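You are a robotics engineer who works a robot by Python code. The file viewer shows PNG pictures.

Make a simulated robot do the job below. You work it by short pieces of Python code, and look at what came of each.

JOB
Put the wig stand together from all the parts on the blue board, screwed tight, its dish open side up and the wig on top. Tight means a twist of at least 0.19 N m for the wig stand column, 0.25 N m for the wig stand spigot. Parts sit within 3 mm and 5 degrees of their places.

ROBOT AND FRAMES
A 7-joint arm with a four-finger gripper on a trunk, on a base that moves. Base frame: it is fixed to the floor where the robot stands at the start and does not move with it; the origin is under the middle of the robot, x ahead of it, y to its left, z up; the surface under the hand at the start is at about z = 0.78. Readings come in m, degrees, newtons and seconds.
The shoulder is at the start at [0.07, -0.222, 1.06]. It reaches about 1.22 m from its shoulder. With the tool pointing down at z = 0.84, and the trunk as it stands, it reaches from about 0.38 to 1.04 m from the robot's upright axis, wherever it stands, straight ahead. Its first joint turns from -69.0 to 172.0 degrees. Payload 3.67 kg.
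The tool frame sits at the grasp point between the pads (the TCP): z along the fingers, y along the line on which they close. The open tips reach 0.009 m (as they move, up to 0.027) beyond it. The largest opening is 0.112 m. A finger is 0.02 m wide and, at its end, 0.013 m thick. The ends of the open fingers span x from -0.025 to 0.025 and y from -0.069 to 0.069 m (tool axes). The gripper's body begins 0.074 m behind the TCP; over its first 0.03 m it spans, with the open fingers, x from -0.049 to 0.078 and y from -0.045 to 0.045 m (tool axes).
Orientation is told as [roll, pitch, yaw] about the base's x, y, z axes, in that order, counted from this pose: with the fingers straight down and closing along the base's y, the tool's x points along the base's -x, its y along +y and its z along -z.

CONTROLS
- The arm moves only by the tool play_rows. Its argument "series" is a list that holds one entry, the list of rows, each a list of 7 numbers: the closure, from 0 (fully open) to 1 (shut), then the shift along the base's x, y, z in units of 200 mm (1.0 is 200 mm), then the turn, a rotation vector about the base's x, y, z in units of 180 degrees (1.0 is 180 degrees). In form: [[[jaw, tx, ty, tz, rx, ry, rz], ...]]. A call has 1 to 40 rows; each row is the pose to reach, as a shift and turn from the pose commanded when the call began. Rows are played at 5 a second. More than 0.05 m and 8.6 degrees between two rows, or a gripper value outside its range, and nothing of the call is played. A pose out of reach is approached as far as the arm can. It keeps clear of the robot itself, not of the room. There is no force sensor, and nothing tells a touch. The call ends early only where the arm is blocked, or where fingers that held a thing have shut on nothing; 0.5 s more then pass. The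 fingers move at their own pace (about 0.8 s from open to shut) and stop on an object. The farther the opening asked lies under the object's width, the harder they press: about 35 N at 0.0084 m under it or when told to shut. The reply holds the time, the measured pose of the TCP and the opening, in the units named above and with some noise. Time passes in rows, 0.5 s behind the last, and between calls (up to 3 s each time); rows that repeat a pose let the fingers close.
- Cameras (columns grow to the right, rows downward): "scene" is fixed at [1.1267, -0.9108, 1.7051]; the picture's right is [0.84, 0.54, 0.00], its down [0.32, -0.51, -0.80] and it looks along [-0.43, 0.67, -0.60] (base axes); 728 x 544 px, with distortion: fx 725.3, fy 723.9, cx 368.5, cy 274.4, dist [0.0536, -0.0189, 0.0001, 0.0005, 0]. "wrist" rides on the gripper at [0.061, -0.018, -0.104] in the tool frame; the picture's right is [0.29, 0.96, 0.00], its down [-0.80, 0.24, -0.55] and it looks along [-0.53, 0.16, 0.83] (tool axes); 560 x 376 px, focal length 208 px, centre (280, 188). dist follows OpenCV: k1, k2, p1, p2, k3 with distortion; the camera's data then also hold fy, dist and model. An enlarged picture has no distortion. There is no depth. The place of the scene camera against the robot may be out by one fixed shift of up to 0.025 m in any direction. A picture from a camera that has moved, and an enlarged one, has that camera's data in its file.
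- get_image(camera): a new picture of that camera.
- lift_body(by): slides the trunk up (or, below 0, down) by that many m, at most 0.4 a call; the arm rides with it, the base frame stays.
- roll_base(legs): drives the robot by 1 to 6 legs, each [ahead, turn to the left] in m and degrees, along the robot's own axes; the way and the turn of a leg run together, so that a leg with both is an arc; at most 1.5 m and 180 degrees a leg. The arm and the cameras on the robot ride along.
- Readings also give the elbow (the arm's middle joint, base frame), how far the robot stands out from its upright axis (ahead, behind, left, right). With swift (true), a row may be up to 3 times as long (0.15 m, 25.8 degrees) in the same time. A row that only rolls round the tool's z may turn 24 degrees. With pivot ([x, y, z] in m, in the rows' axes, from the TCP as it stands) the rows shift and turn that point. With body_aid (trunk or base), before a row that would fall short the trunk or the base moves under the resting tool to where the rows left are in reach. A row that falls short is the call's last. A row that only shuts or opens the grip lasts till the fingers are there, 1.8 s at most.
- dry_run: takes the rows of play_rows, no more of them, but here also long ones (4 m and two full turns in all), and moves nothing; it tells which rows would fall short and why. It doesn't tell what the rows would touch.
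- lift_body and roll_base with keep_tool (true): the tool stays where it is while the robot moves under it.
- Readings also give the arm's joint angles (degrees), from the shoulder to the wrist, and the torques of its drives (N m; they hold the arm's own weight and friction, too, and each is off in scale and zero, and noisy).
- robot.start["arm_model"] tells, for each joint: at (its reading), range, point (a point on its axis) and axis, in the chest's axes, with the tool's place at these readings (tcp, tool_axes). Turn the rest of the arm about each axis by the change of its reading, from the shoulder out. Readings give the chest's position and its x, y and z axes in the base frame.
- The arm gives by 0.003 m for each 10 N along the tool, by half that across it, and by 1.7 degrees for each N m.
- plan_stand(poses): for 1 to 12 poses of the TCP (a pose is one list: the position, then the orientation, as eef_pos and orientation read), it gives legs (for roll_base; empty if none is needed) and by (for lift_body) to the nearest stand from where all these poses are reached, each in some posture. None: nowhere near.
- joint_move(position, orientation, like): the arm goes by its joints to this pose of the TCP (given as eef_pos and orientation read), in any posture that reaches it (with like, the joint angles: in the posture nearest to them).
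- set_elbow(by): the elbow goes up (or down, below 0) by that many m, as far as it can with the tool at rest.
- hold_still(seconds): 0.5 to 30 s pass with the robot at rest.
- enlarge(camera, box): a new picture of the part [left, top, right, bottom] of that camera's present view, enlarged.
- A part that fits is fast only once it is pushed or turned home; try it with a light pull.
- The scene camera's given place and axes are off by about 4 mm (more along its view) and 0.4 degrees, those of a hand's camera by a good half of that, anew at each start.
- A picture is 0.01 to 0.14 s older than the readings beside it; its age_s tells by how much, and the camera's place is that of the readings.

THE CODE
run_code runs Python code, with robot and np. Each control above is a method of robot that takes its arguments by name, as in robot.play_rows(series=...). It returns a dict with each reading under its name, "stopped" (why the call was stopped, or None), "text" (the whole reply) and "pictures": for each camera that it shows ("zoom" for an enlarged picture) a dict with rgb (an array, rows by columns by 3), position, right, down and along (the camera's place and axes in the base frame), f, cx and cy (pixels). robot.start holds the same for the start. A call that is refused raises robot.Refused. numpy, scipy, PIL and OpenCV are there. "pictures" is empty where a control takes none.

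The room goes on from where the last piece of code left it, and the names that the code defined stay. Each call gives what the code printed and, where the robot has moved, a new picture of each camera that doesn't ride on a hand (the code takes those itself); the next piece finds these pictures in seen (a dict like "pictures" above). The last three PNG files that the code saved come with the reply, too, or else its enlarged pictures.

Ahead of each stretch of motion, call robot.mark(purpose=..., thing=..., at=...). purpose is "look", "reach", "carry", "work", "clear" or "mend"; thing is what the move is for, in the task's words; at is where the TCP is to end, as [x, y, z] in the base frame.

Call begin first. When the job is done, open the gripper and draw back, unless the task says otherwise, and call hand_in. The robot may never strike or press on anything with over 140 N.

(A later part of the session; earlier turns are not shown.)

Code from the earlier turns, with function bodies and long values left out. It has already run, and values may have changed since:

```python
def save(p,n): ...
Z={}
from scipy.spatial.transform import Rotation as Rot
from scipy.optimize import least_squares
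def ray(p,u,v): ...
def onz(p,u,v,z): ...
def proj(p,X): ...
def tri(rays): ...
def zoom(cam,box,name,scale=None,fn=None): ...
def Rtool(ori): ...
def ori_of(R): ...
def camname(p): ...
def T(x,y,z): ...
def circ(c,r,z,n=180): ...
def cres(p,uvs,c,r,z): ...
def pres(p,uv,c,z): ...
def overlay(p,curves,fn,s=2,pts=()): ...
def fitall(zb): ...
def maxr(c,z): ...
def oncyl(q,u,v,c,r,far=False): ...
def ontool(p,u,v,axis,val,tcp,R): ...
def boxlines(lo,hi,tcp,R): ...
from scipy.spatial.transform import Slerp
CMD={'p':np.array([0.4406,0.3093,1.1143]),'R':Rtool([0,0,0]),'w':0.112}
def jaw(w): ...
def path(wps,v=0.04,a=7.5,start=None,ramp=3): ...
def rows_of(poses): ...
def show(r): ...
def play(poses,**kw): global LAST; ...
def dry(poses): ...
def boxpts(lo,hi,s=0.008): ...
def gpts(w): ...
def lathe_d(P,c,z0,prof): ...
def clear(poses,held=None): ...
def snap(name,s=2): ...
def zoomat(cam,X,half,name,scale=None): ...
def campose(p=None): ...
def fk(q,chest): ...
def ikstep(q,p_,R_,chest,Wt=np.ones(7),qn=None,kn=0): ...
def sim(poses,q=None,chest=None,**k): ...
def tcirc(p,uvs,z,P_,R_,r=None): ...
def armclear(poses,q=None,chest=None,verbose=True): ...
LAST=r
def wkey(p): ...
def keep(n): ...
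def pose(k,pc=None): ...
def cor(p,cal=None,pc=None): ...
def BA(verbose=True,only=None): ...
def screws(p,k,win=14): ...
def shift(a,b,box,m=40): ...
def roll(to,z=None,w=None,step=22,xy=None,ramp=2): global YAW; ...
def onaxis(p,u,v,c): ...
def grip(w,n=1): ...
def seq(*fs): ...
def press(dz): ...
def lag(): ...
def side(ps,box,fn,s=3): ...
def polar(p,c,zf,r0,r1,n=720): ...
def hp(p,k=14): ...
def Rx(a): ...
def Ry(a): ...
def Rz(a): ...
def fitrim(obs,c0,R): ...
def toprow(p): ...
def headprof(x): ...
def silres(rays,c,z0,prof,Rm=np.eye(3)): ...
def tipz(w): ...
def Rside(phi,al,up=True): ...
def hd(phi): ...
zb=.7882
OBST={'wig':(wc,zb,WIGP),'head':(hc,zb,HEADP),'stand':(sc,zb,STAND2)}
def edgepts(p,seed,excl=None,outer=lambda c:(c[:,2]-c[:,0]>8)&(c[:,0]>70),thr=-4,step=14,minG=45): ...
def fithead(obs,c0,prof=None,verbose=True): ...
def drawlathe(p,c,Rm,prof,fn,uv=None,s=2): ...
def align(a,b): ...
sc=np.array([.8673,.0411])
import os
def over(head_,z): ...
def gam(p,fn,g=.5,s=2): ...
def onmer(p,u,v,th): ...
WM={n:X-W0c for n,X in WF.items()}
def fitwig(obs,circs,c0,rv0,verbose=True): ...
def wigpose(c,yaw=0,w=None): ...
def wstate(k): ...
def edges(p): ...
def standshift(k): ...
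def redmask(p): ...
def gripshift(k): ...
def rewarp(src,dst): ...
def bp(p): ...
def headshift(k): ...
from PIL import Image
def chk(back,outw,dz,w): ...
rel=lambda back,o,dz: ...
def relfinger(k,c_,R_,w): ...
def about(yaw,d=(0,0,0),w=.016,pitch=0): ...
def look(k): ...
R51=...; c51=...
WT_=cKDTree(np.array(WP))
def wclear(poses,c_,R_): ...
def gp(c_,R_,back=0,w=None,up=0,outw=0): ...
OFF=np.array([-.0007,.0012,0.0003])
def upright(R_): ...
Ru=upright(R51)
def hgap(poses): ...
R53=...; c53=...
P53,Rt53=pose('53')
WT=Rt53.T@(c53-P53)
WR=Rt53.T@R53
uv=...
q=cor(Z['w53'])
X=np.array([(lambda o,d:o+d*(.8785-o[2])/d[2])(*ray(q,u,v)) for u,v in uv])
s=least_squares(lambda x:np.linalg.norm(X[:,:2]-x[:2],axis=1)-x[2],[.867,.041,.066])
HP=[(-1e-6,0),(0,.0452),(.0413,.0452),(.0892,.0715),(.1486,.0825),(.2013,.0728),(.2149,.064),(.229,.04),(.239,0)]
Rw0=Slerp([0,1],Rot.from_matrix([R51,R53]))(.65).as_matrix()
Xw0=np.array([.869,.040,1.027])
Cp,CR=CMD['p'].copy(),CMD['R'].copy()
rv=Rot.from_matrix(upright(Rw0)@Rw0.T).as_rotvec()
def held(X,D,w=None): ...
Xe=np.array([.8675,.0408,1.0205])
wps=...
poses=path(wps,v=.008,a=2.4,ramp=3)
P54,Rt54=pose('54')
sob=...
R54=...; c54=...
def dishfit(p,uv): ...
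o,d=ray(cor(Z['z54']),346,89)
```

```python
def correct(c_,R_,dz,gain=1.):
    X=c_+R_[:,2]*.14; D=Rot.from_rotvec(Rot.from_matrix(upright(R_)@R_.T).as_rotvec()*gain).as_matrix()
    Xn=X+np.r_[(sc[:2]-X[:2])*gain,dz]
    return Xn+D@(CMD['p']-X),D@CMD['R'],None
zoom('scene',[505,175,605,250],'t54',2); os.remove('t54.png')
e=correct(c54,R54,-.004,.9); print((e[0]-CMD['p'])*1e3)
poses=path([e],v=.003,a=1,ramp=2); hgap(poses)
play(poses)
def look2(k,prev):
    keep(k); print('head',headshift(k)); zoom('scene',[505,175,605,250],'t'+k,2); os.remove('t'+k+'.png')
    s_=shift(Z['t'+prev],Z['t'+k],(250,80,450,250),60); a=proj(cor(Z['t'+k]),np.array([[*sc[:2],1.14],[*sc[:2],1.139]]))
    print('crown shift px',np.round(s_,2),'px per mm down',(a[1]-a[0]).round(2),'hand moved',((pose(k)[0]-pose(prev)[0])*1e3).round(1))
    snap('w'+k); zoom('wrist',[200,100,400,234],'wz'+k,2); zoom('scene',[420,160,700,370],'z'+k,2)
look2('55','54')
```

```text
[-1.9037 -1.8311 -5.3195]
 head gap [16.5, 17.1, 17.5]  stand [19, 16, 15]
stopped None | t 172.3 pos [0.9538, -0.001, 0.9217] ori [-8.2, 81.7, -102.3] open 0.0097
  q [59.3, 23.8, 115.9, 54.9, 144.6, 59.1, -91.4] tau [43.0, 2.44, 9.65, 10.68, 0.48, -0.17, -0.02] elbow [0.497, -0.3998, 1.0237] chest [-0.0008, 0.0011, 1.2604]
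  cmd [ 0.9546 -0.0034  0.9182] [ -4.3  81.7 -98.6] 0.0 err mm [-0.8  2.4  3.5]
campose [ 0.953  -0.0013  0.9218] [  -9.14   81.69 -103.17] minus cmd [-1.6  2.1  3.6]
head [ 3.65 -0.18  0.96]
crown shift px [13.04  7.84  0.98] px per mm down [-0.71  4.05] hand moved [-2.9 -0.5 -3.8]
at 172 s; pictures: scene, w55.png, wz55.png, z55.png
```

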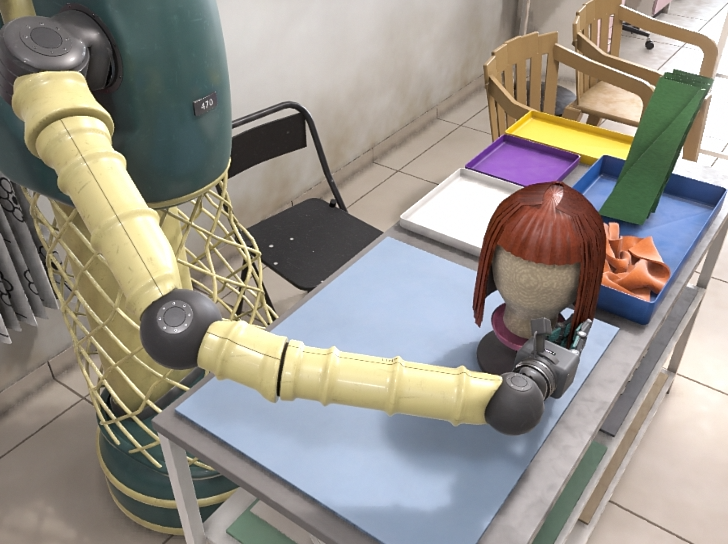

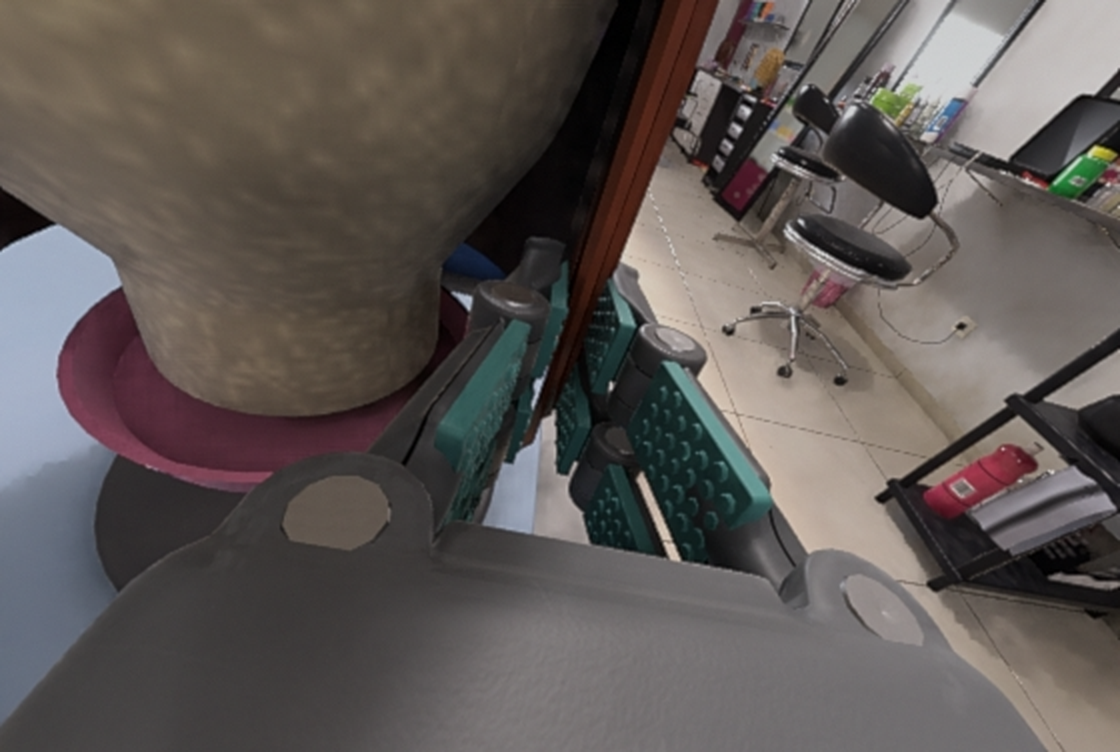

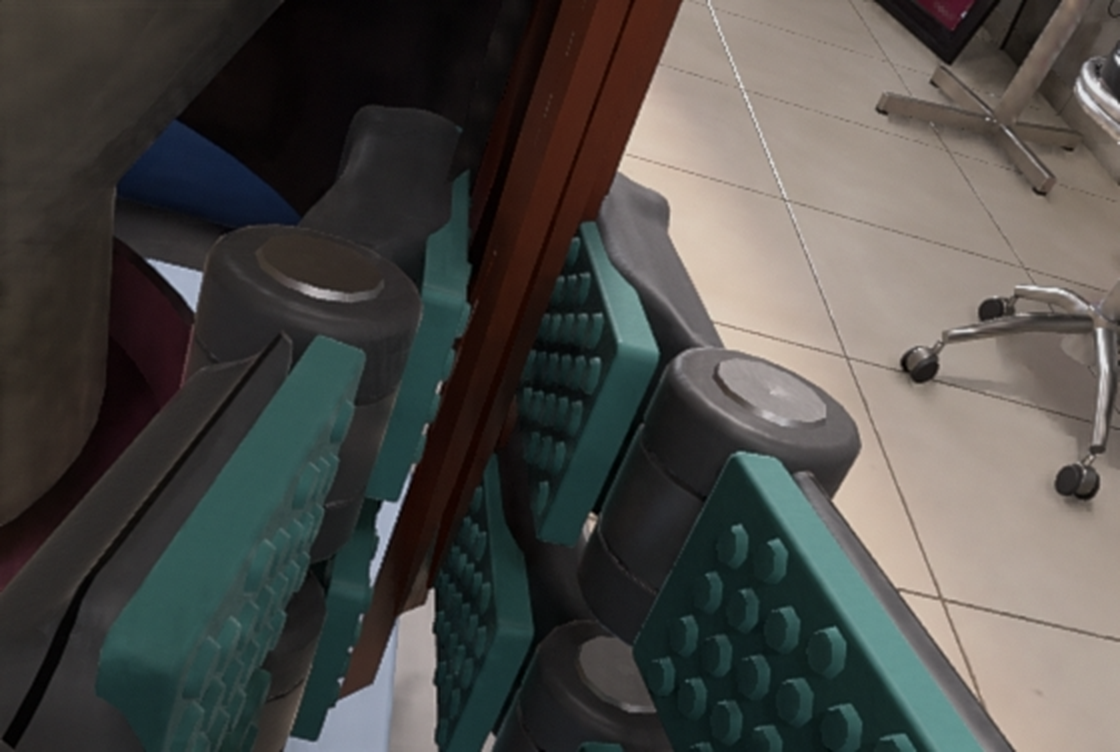

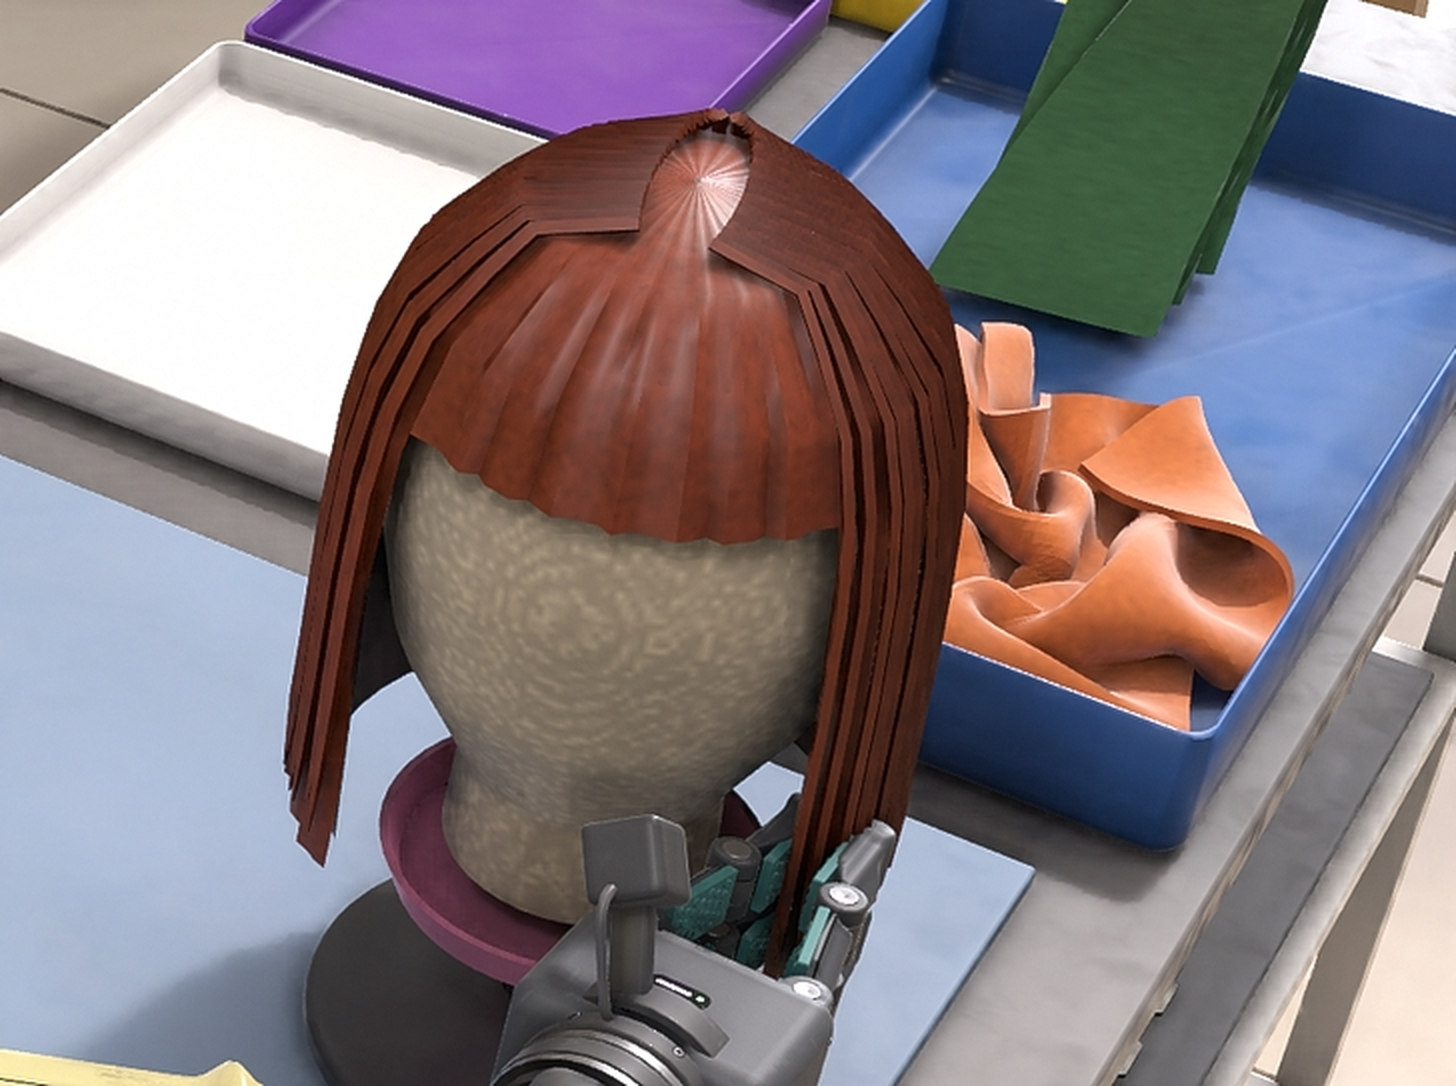

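```python
sob=(Z['z55'],{'top':(701,183),'F1':(411,432),'F2':(459,472),'F3':(506,497),'F4':(546,515),'F5':(608,534),'F6':(674,542),'F7':(722,545),'F8':(784,540),'Rb':(324,867)})
c55,R55=fitwig([sob,(Z['wz55'],{'Lb':(338,700)})],
   [(Z['w55'],[(0,251),(25,237),(55,224)]),(Z['wz55'],[(178,119),(215,145),(260,181),(298,216)]),(Z['z55'],[(349,717),(378,693),(410,672),(796,740),(806,753)])],c54,Rot.from_matrix(R54).as_rotvec())
dishfit(Z['w55'],[(121,287),(93,307),(70,334),(57,368),(62,399),(83,430),(120,456),(170,477),(230,487),(452,297),(468,311)])
print(Z['z55']['rgb'].shape)
Rc=CMD['R']; tz=Rc[:,2]; p0=CMD['p']+[0,0,.002]
pe=p0-tz*.13+np.array([.02,0,.09]); Re=Rside(108,8)
poses=[(p0,Rc,.022)]+path([(p0-tz*.035+[0,0,0],Rc,.022),(p0-tz*.07+np.array([.008,0,.015]),Slerp([0,1],Rot.from_matrix([Rc,Re]))(.25).as_matrix(),.045),(pe,Re,.112)],start=(p0,Rc,.022),v=.02,a=5,ramp=3)
hgap(poses); wclear([(p_+OFF,R_,w) for p_,R_,w in poses],c55,R55); _=armclear(poses,np.array(LAST['joint angles'])); print(pe)
```

```text
wig bottom [0.8665 0.0429 0.8917] axis [0.0116 0.0011 0.9999] tilt 0.67 yaw -84.6 top [0.8693 0.0432 1.1387] max 1.0
dish [0.8659 0.0404 0.0657] 0.0009498259625714406
(543, 728, 3)
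 head gap [9.0, 9.3, 11.6, 17.2, 21.6, 29.2, 40.1, 52.9, 66.7, 82.3, 94.6, 100.9]  stand [14, 14, 17, 26, 41, 59, 79, 101, 125, 150, 166, 175]
 wig gap [0, 1, 1, 9, 27, 45, 63, 77, 81, 85, 91, 94]
 arm {'stand': (174, 0), 'head': (156, 0), 'table': (119, 0)} q [ 73.  18. 115.  25. 146. 102. -98.] margin [97. 41. 30. 23. 17. 13. 74.] elbow [ 0.56 -0.35  1.13]
[ 0.965  -0.1317  1.0289]
at 172 s; pictures: none, as the robot has not moved
```

```python
pe=np.array([.95,-.15,1.02]); Re=Rside(100,0)
poses=[(p0,Rc,.024)]+path([(p0-tz*.035,Rc,.024),(p0-tz*.07+np.array([.004,0,.012]),Slerp([0,1],Rot.from_matrix([Rc,Re]))(.25).as_matrix(),.045),(pe,Re,.112)],start=(p0,Rc,.024),v=.02,a=5,ramp=3)
poses=[(CMD['p']+[0,0,.0015],Rc,.024),(p0,Rc,.024)]+poses
hgap(poses); wclear([(p_+OFF,R_,w) for p_,R_,w in poses],c55,R55); _=armclear(poses,np.array(LAST['joint angles'])); dry(poses)
robot.mark(purpose='clear',thing='wig',at=[float(x) for x in pe])
play([(CMD['p']+[0,0,.0015],Rc,0.),(CMD['p']+[0,0,.0015],Rc,.024)])
assert LAST['opening']>.02
play(poses[3:])
keep('56'); print('head',headshift('56')); snap('w56'); zoom('scene',[420,160,700,370],'z56',2)
```

```text
head gap [8.4, 8.1, 8.1, 8.6, 10.5, 16.0, 19.8, 25.6, 36.0, 48.2, 61.7, 76.1, 92.2, 103.8, 109.6]  stand [13, 14, 14, 14, 16, 24, 36, 51, 68, 86, 106, 127, 150, 165, 172]
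 wig gap [1, 1, 1, 1, 1, 7, 25, 42, 60, 76, 87, 89, 96, 103, 107]
 arm {'stand': (174, 0), 'head': (156, 1), 'table': (118, 0)} q [ 65.  26. 120.  41. 152.  90. -95.] margin [105.  47.  27.  39.  12.  25.  77.] elbow [ 0.51 -0.42  1.08]
every row is in reach
stopped None | t 173.2 pos [0.954, -0.0016, 0.9208] ori [-3.7, 81.7, -97.9] open 0.024
  q [59.2, 23.9, 116.1, 55.1, 144.4, 58.9, -92.0] tau [49.76, 1.62, 13.62, 13.25, 1.79, 0.27, 0.46] elbow [0.4991, -0.4011, 1.0223] chest [0.0008, -0.0003, 1.2613]
  cmd [ 0.9546 -0.0034  0.9197] [ -4.3  81.7 -98.6] 0.024 err mm [-0.6  1.8  1.1]
stopped None | t 176.1 pos [0.9484, -0.1469, 1.0203] ori [58.6, 89.8, -21.6] open 0.1114
  q [64.8, 26.6, 120.9, 42.9, 151.2, 88.7, -94.5] tau [52.59, 3.16, 12.75, 12.72, 2.08, 0.24, 0.6] elbow [0.5121, -0.4278, 1.0753] chest [0.0009, -0.0005, 1.2613]
  cmd [ 0.95 -0.15  1.02] [80. 90.  0.] 0.112 err mm [-1.6  3.1  0.3]
campose [ 0.9489 -0.1486  1.0209] [ 58.18  89.7  -21.86] minus cmd [-1.1  1.4  0.9]
head [2.08 0.38 0.97]
at 176 s; pictures: scene, w56.png, z56.png
```

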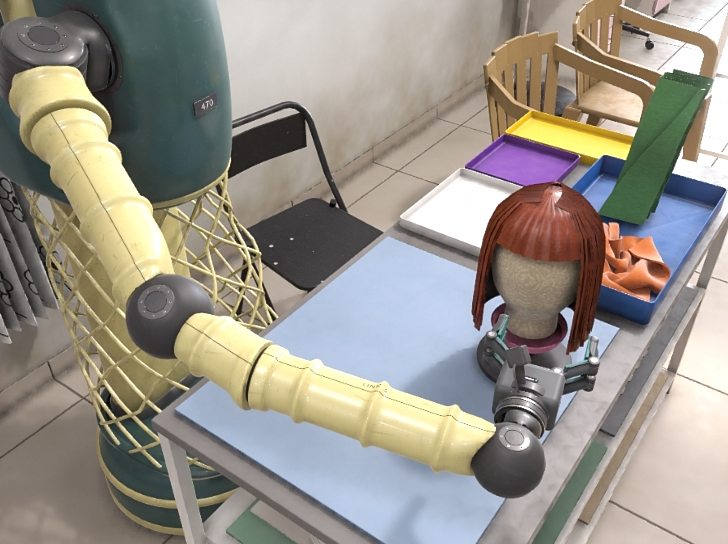

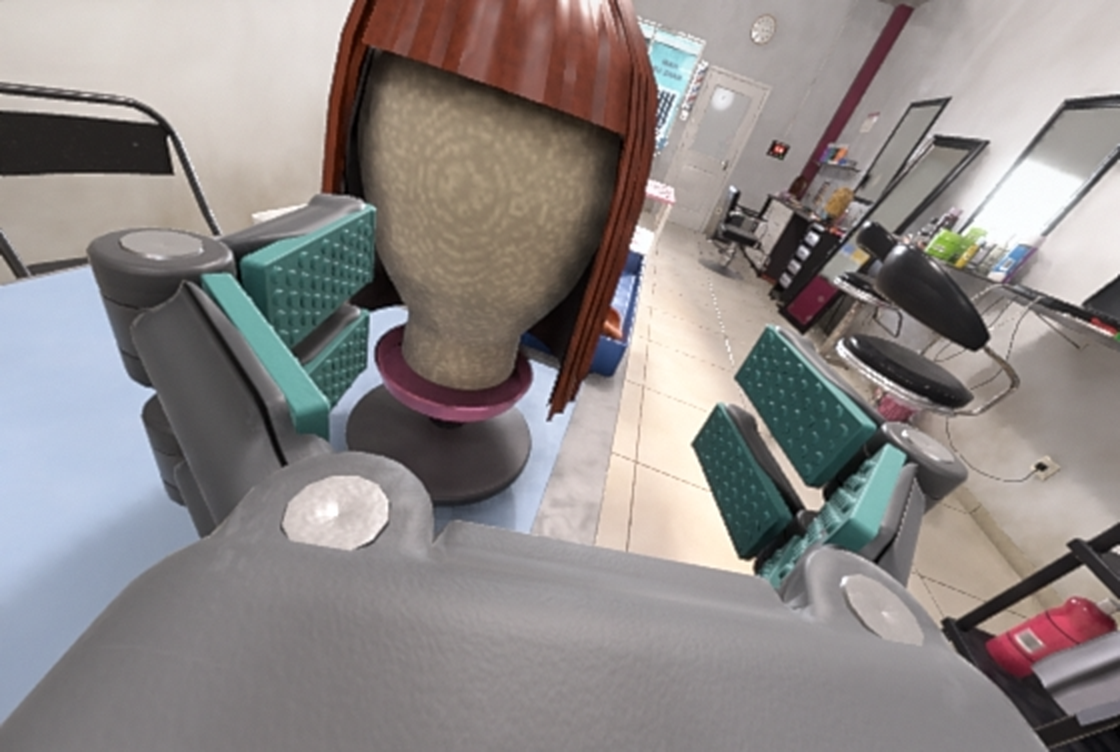

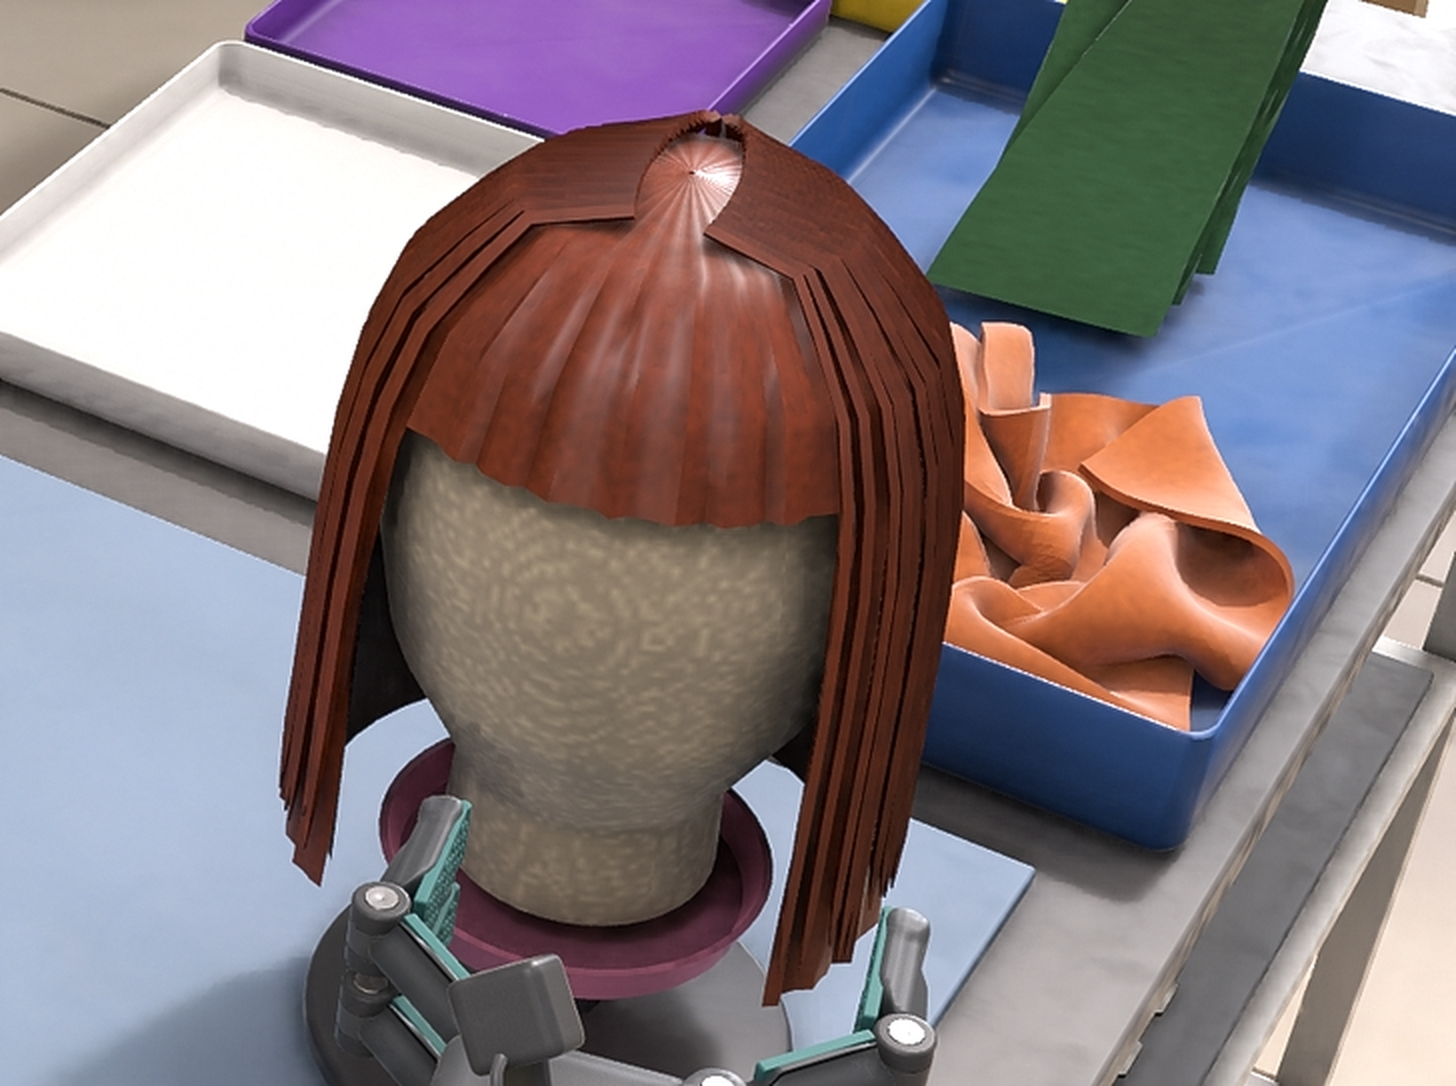

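```python
zoom('wrist',[160,0,340,121],'wa56',2)
zoom('wrist',[160,125,320,232],'wb56',2)
sob=(Z['z56'],{'top':(692,173),'F1':(408,426),'F2':(459,461),'F3':(506,485),'F4':(546,502),'F5':(608,518),'F6':(675,526),'F7':(722,528),'F8':(783,525),'Rb':(320,886),'Lb':(763,1007)})
c56,R56=fitwig([sob],[(Z['z56'],[(345,745),(380,719),(425,698),(776,761),(803,783)])],c55,Rot.from_matrix(R55).as_rotvec())
for n in WM:
    X=R56@WM[n]+c56
    print(n,(proj(cor(Z['wa56']),X)[0]*2).round(0),(proj(cor(Z['wb56']),X)[0]*2).round(0),(proj(cor(Z['z56']),X)[0]*2).round(0))
```

```text
wig bottom [0.8715 0.0291 0.8922] axis [-0.0204  0.0688  0.9974] tilt 4.11 yaw -84.4 top [0.8664 0.0461 1.1385] max 2.0
top [ 686. -153.] [  772. -1046.] [696. 175.]
F5 [545. 270.] [ 613. -569.] [607. 519.]
F6 [684. 321.] [ 770. -512.] [676. 526.]
F7 [774. 354.] [ 871. -474.] [725. 529.]
Rb [  28. 1148.] [ 31. 420.] [318. 886.]
Lb [ 701. 1303.] [789. 594.] [ 763. 1000.]
Ln [ 696. 1275.] [783. 562.] [769. 979.]
F1 [116. 131.] [ 130. -726.] [405. 425.]
F2 [210. 158.] [ 235. -696.] [453. 461.]
F3 [320. 194.] [ 360. -656.] [504. 485.]
F4 [410. 223.] [ 461. -622.] [545. 501.]
F8 [877. 394.] [ 987. -430.] [788. 526.]
at 176 s; pictures: wa56.png, wb56.png
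```

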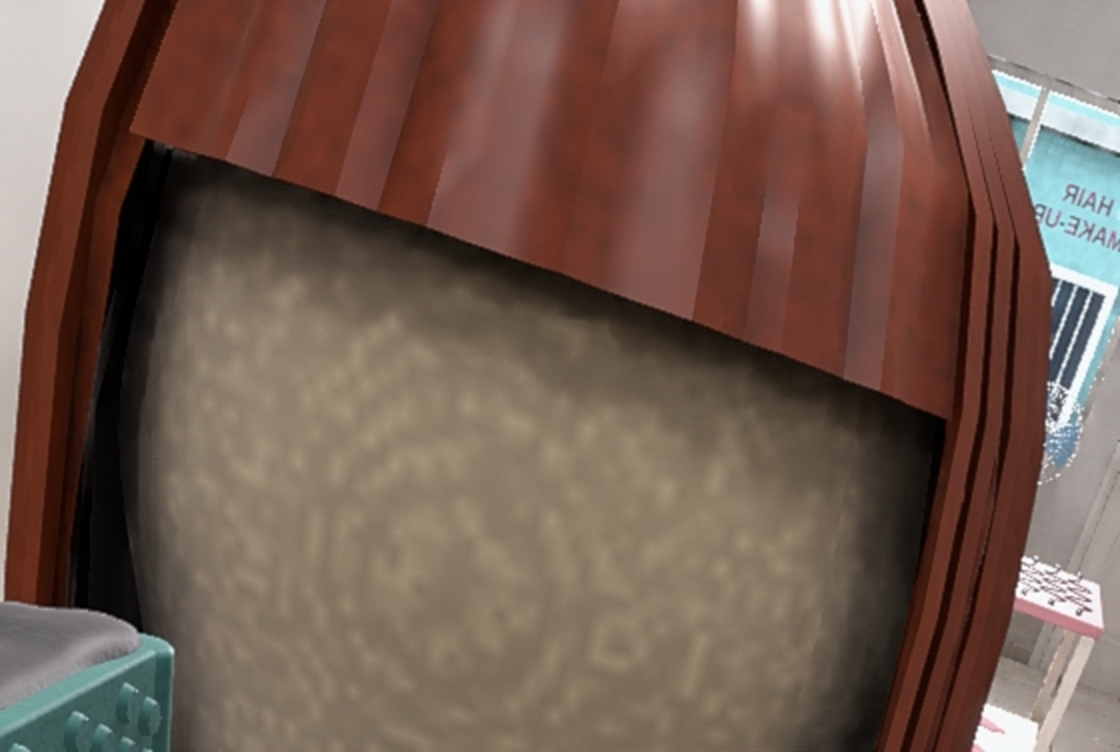

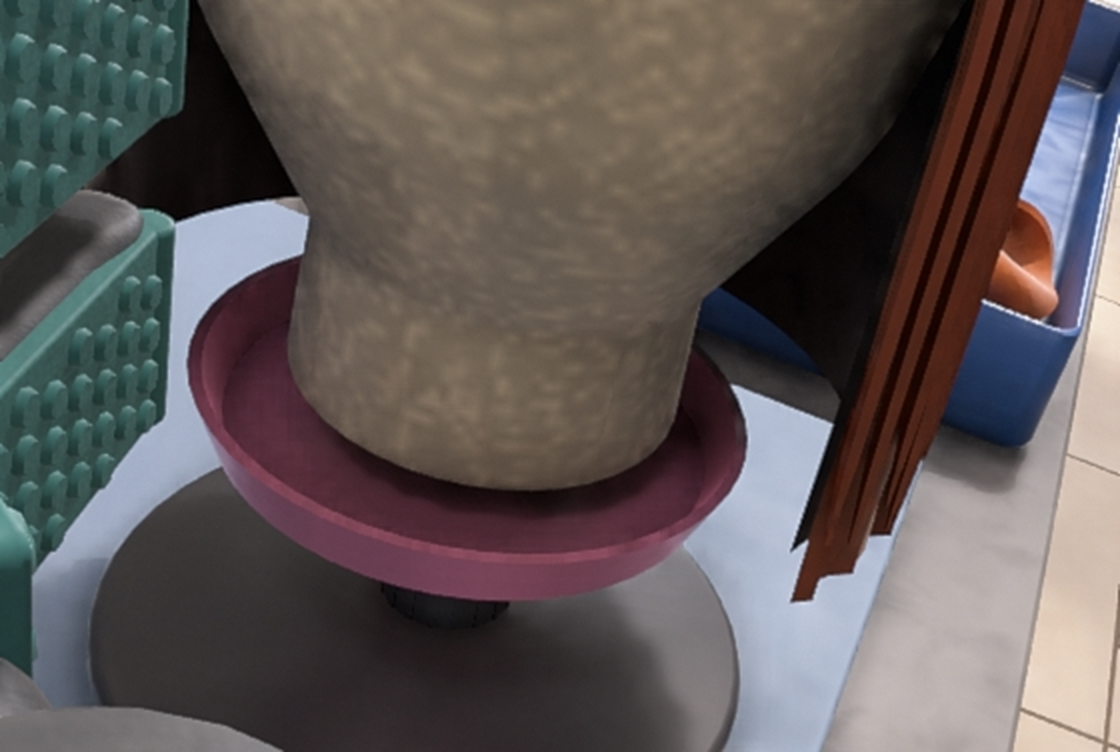

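```python
ob56=[sob,(Z['wa56'],{'F1':(131,132),'F2':(224,161),'F3':(331,195),'F4':(425,225),'F5':(558,274),'F6':(691,320),'F7':(784,357),'F8':(880,392)}),(Z['wb56'],{'Lb':(792,602),'Ln':(790,554)})]
ci56=[(Z['z56'],[(345,745),(380,719),(425,698),(776,761),(803,783)]),(Z['wb56'],[(176,221),(220,206),(260,199),(299,197),(720,288),(760,313),(800,347),(830,385)])]
c56,R56=fitwig(ob56,ci56,c56,Rot.from_matrix(R56).as_rotvec())
print('axis at 1.03',c56+R56[:,2]*.138,'at 1.082',c56+R56[:,2]*.19)
fitwig(ob56[1:],ci56[1:],c56,Rot.from_matrix(R56).as_rotvec())
dishfit(Z['wb56'],[(302,255),(260,270),(220,297),(196,330),(188,365),(195,400),(700,347),(728,380),(745,420),(745,455),(510,562),(400,542),(620,555),(290,494)])
dishfit(Z['z56'],[(449,739),(415,758),(392,782),(380,815),(384,845),(733,789),(760,822),(773,865),(600,976),(680,967)])
overlay(Z['wb56'],[circ(sc[:2],.066,.8785),circ(sc[:2],.0452,.881),circ(sc[:2],.0452,.9223),circ(sc[:2],.0715,.9702),circ(sc[:2],.082,zb+.013),circ((0,0),.0875,0)@R56.T+c56],'o2.png')
zoom('scene',[505,175,605,250],'t56',2)
print(shift(Z['t54'],Z['t56'],(330,130,390,180),60),shift(Z['t54'],Z['t55'],(330,130,390,180),60))
Image.fromarray(Z['head_top30']['rgb']).resize((1120,752)).save('ht.png')
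print([k for k in Z.keys()])
```

```text
wig bottom [0.8719 0.0295 0.8928] axis [-0.0185  0.0648  0.9977] tilt 3.86 yaw -84.4 top [0.8673 0.0455 1.1393] max 2.5
axis at 1.03 [0.8693 0.0384 1.0305] at 1.082 [0.8684 0.0418 1.0824]
wig bottom [0.8723 0.0307 0.8927] axis [-0.0156  0.0658  0.9977] tilt 3.88 yaw -84.8 top [0.8685 0.047  1.1391] max 1.9
dish [0.8674 0.0421 0.0658] 0.0009055299350327201
dish [0.8669 0.0402 0.0657] 0.0005978874958844915
[ 4.8536 -3.889   0.868 ] [13.1461  7.5743  0.9557]
['col', 'spig', 'base', 'dish', 'wig', 'head', 'grip0', 'w0z', 'w0t', 'tray', 'grip1', 'wpl', 'wpr', 'head_top', 'head_bot', 'wig_top', 'wig_open', 'w0wig', 'w1', 'w1col', 's1grip', 'w2', 's2grip', 'w2col', 'w3', 'w3base', 's3grip', 'w3col', 's3col', 'w4col', 's4col', 'w5col', 's5col', 'w6col', 's6col', 's7col', 's8col', 's9col', 'w9col', 'w10a', 's10a', 'w10col', 's10col', 'w11a', 's11a', 's11col', 'w11col', 'w12col', 's12col', 'w13', 'w13d', 's13', 'w14d', 's14', 'w15d', 'w15h', 's15', 'w15', 'w15wig', 'w16h', 's16', 'w17d', 's17', 'w18', 'w18g', 's18', 'w18h', 'w19', 'w19g', 'w19h', 's19', 'w20', 'w20g', 's20', 'w22g', 's22', 'w23g', 's23', 's24', 's25', 's26', 'w27a', 's27a', 's27', 'w27', 'w28', 's28', 's28st', 'w29', 's29', 'w30', 's30', 'head_top30', 'w31', 's31', 'w32', 's32', 'w33', 's33', 'w34', 'w35', 's35', 'h35', 'h36', 'w36', 'h37', 'w37', 'h38', 'w38', 'w39', 's39', 's39h', 'w39e', 'w39i', 's39n', 'w40e', 's40', 's40w', 'w41e', 's41', 's41w', 'w42e', 'w43e', 'w43', 's43', 'w43b', 's43b', 'n43', 'w44', 's44', 'n45', 'w45', 'n46', 'w46', 's46', 'f46', 'w47', 'f47', 's47', 'n47', 'w48', 'z48', 'f48', 'f49', 'w49', 'z49', 'wz49', 'zz49', 'zd49', 'wd49', 'f50', 'w50', 'zd50', 'wd50', 'zz50', 'wz50', 'z50', 'zz50b', 'wz50b', 'wz50c', 'zd51', 'wd51', 'zz51', 'w51', 'wz51',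 'z51', 'f51', 'wa51', 'wb51', 'zt51', 'w52', 'wz52', 'z52', 'f53', 'w53', 'wz53', 'z53', 'f54', 'w54', 'wz54', 'z54', 't54', 'f55', 't55', 'w55', 'wz55', 'z55', 'f56', 'w56', 'z56', 'wa56', 'wb56', 't56']
at 176 s; pictures: o2.png, t56.png, ht.png
```

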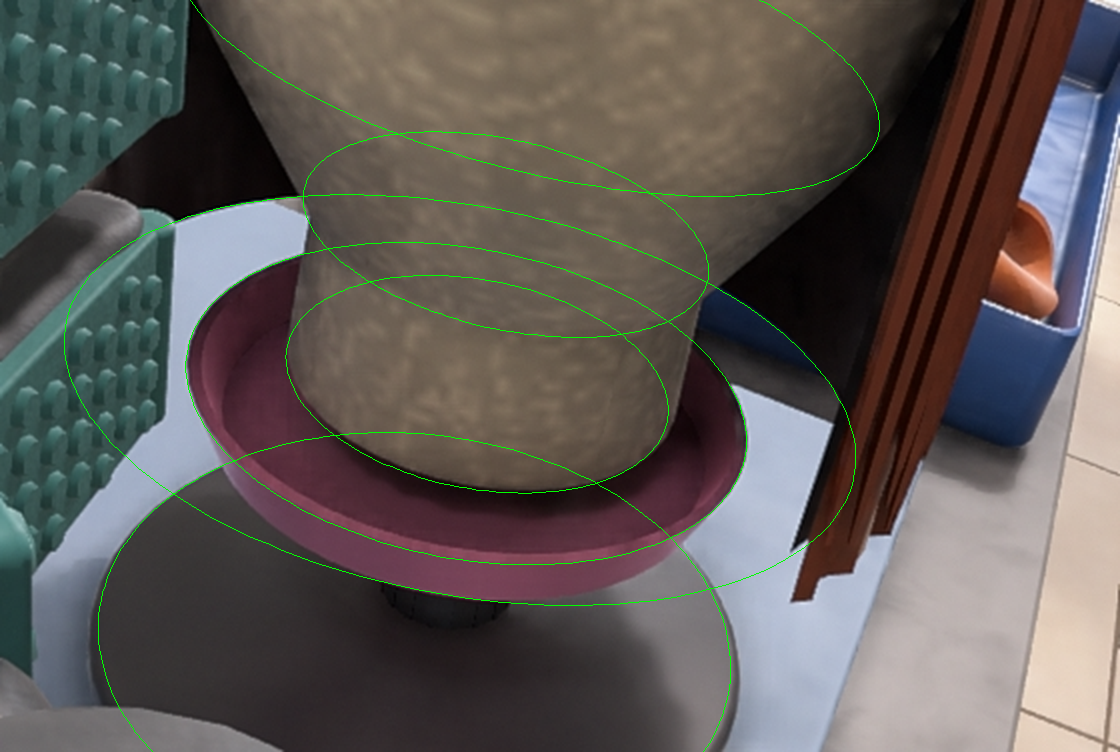

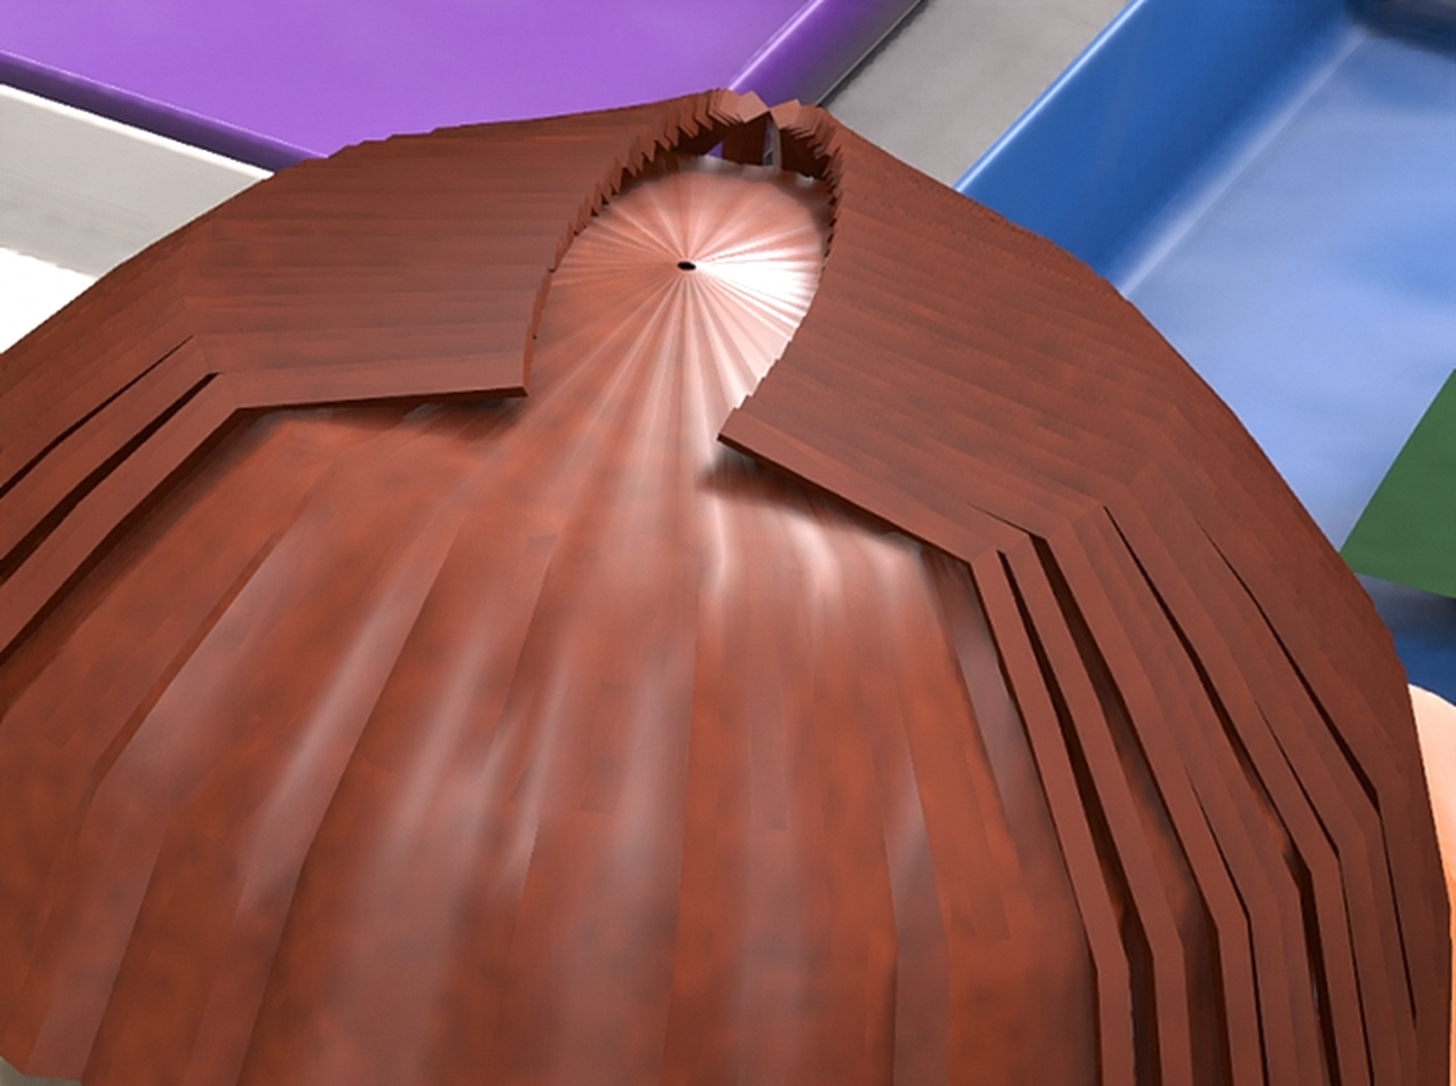

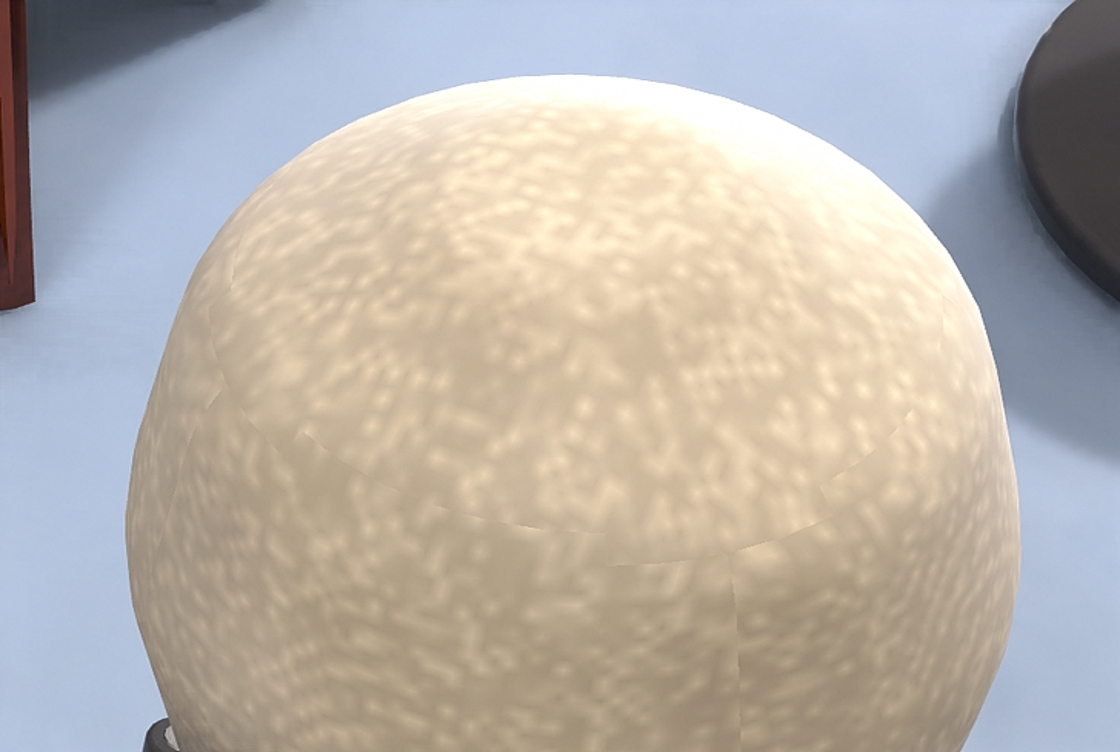

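```python
GRs=[R_.T@pose(k)[1] for k,R_ in (('54',R54),('55',R55))]; GTs=[R_.T@(pose(k)[0]-c_) for k,c_,R_ in (('54',c54,R54),('55',c55,R55))]
GR=Rot.from_matrix(GRs).mean().as_matrix(); GT=np.mean(GTs,0)+[0,0,.001]; print(GTs,GR.round(3))
SEG=np.degrees(np.arctan2(GR[1,1],GR[0,1])); nS=np.r_[np.cos(np.radians(SEG)),np.sin(np.radians(SEG)),0]; tS=np.r_[-nS[1],nS[0],0]; print(SEG)
OFF=np.array([-.0008,.0017,.0014])
e=gp(c56,R56,0,.028); Rm_=Slerp([0,1],Rot.from_matrix([CMD['R'],e[1]]))
a=gp(c56,R56,.07,up=.018,outw=.004)
poses=path([(a[0],Rm_(.75).as_matrix(),.04),gp(c56,R56,.035,.028,up=.002),e],v=.02,a=5,ramp=3)
hgap(poses); wclear([(p_+OFF,R_,w) for p_,R_,w in poses],c56,R56); _=armclear(poses,np.array(LAST['joint angles'])); dry(poses)
gm=min(float(lathe_d(gpts(w)@Rm.T+p_+OFF,*OBST['head']).min()) for p_,Rm,w in poses); wm=min(float(WT_.query((gpts(w)@Rm.T+p_+OFF-c56)@R56)[0].min()) for p_,Rm,w in poses)
assert gm>.004 and wm>.002
robot.mark(purpose='mend',thing='wig',at=[float(x) for x in e[0]])
play(poses)
look2('57','56'); relfinger('57',c56,R56,LAST['opening'])
```

```text
[array([0.052 , 0.0819, 0.0318]), array([0.052 , 0.0816, 0.031 ])] [[-0.139  0.168 -0.976]
 [ 0.035  0.986  0.164]
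 [ 0.99  -0.012 -0.143]]
80.34398578348217
 head gap [102.6, 89.7, 72.4, 57.9, 45.3, 35.2, 25.7, 19.6, 12.3, 8.9, 7.8]  stand [164, 149, 125, 104, 84, 67, 51, 36, 26, 23, 22]
 wig gap [102, 95, 89, 80, 62, 43, 26, 9, 3, 3, 2]
 arm {'stand': (191, 10), 'head': (160, 10), 'table': (141, 10)} q [ 61.  25. 115.  56. 142.  59. -90.] margin [105.  48.  26.  40.  13.  27.  77.] elbow [ 0.5  -0.41  1.04]
every row is in reach
stopped None | t 178.7 pos [0.9565, -0.0119, 0.9261] ori [4.0, 77.9, -90.2] open 0.0286
  q [61.1, 25.4, 114.1, 56.5, 141.9, 58.3, -90.2] tau [50.93, 2.13, 14.25, 12.76, 1.96, 0.1, 0.49] elbow [0.5011, -0.4123, 1.0364] chest [0.001, -0.0008, 1.26]
  cmd [ 0.9585 -0.0137  0.9282] [  3.2  78.1 -90.9] 0.028 err mm [-2.   1.8 -2.1]
campose [ 0.9571 -0.0122  0.9291] [  3.8   77.88 -90.27] minus cmd [-1.4  1.5  0.9]
head [2.07 0.38 0.97]
crown shift px [ 0. -0.  1.] px per mm down [-0.71  4.05] hand moved [  8.2 136.4 -91.8]
57 0.025 -0.0143 r 0.0749 ang 75.1 h 0.0528
57 0.025 -0.0273 r 0.0619 ang 74.0 h 0.0529
57 0.025 0.0143 r 0.1034 ang 76.5 h 0.0525
57 -0.025 -0.0143 r 0.0755 ang 69.5 h 0.0033
57 -0.025 -0.0273 r 0.0627 ang 67.2 h 0.0034
57 -0.025 0.0143 r 0.1037 ang 72.5 h 0.0030
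wig axis at z=1.03 [0.8693 0.0384 1.0297]
at 179 s; pictures: scene, w57.png, wz57.png, z57.png
```

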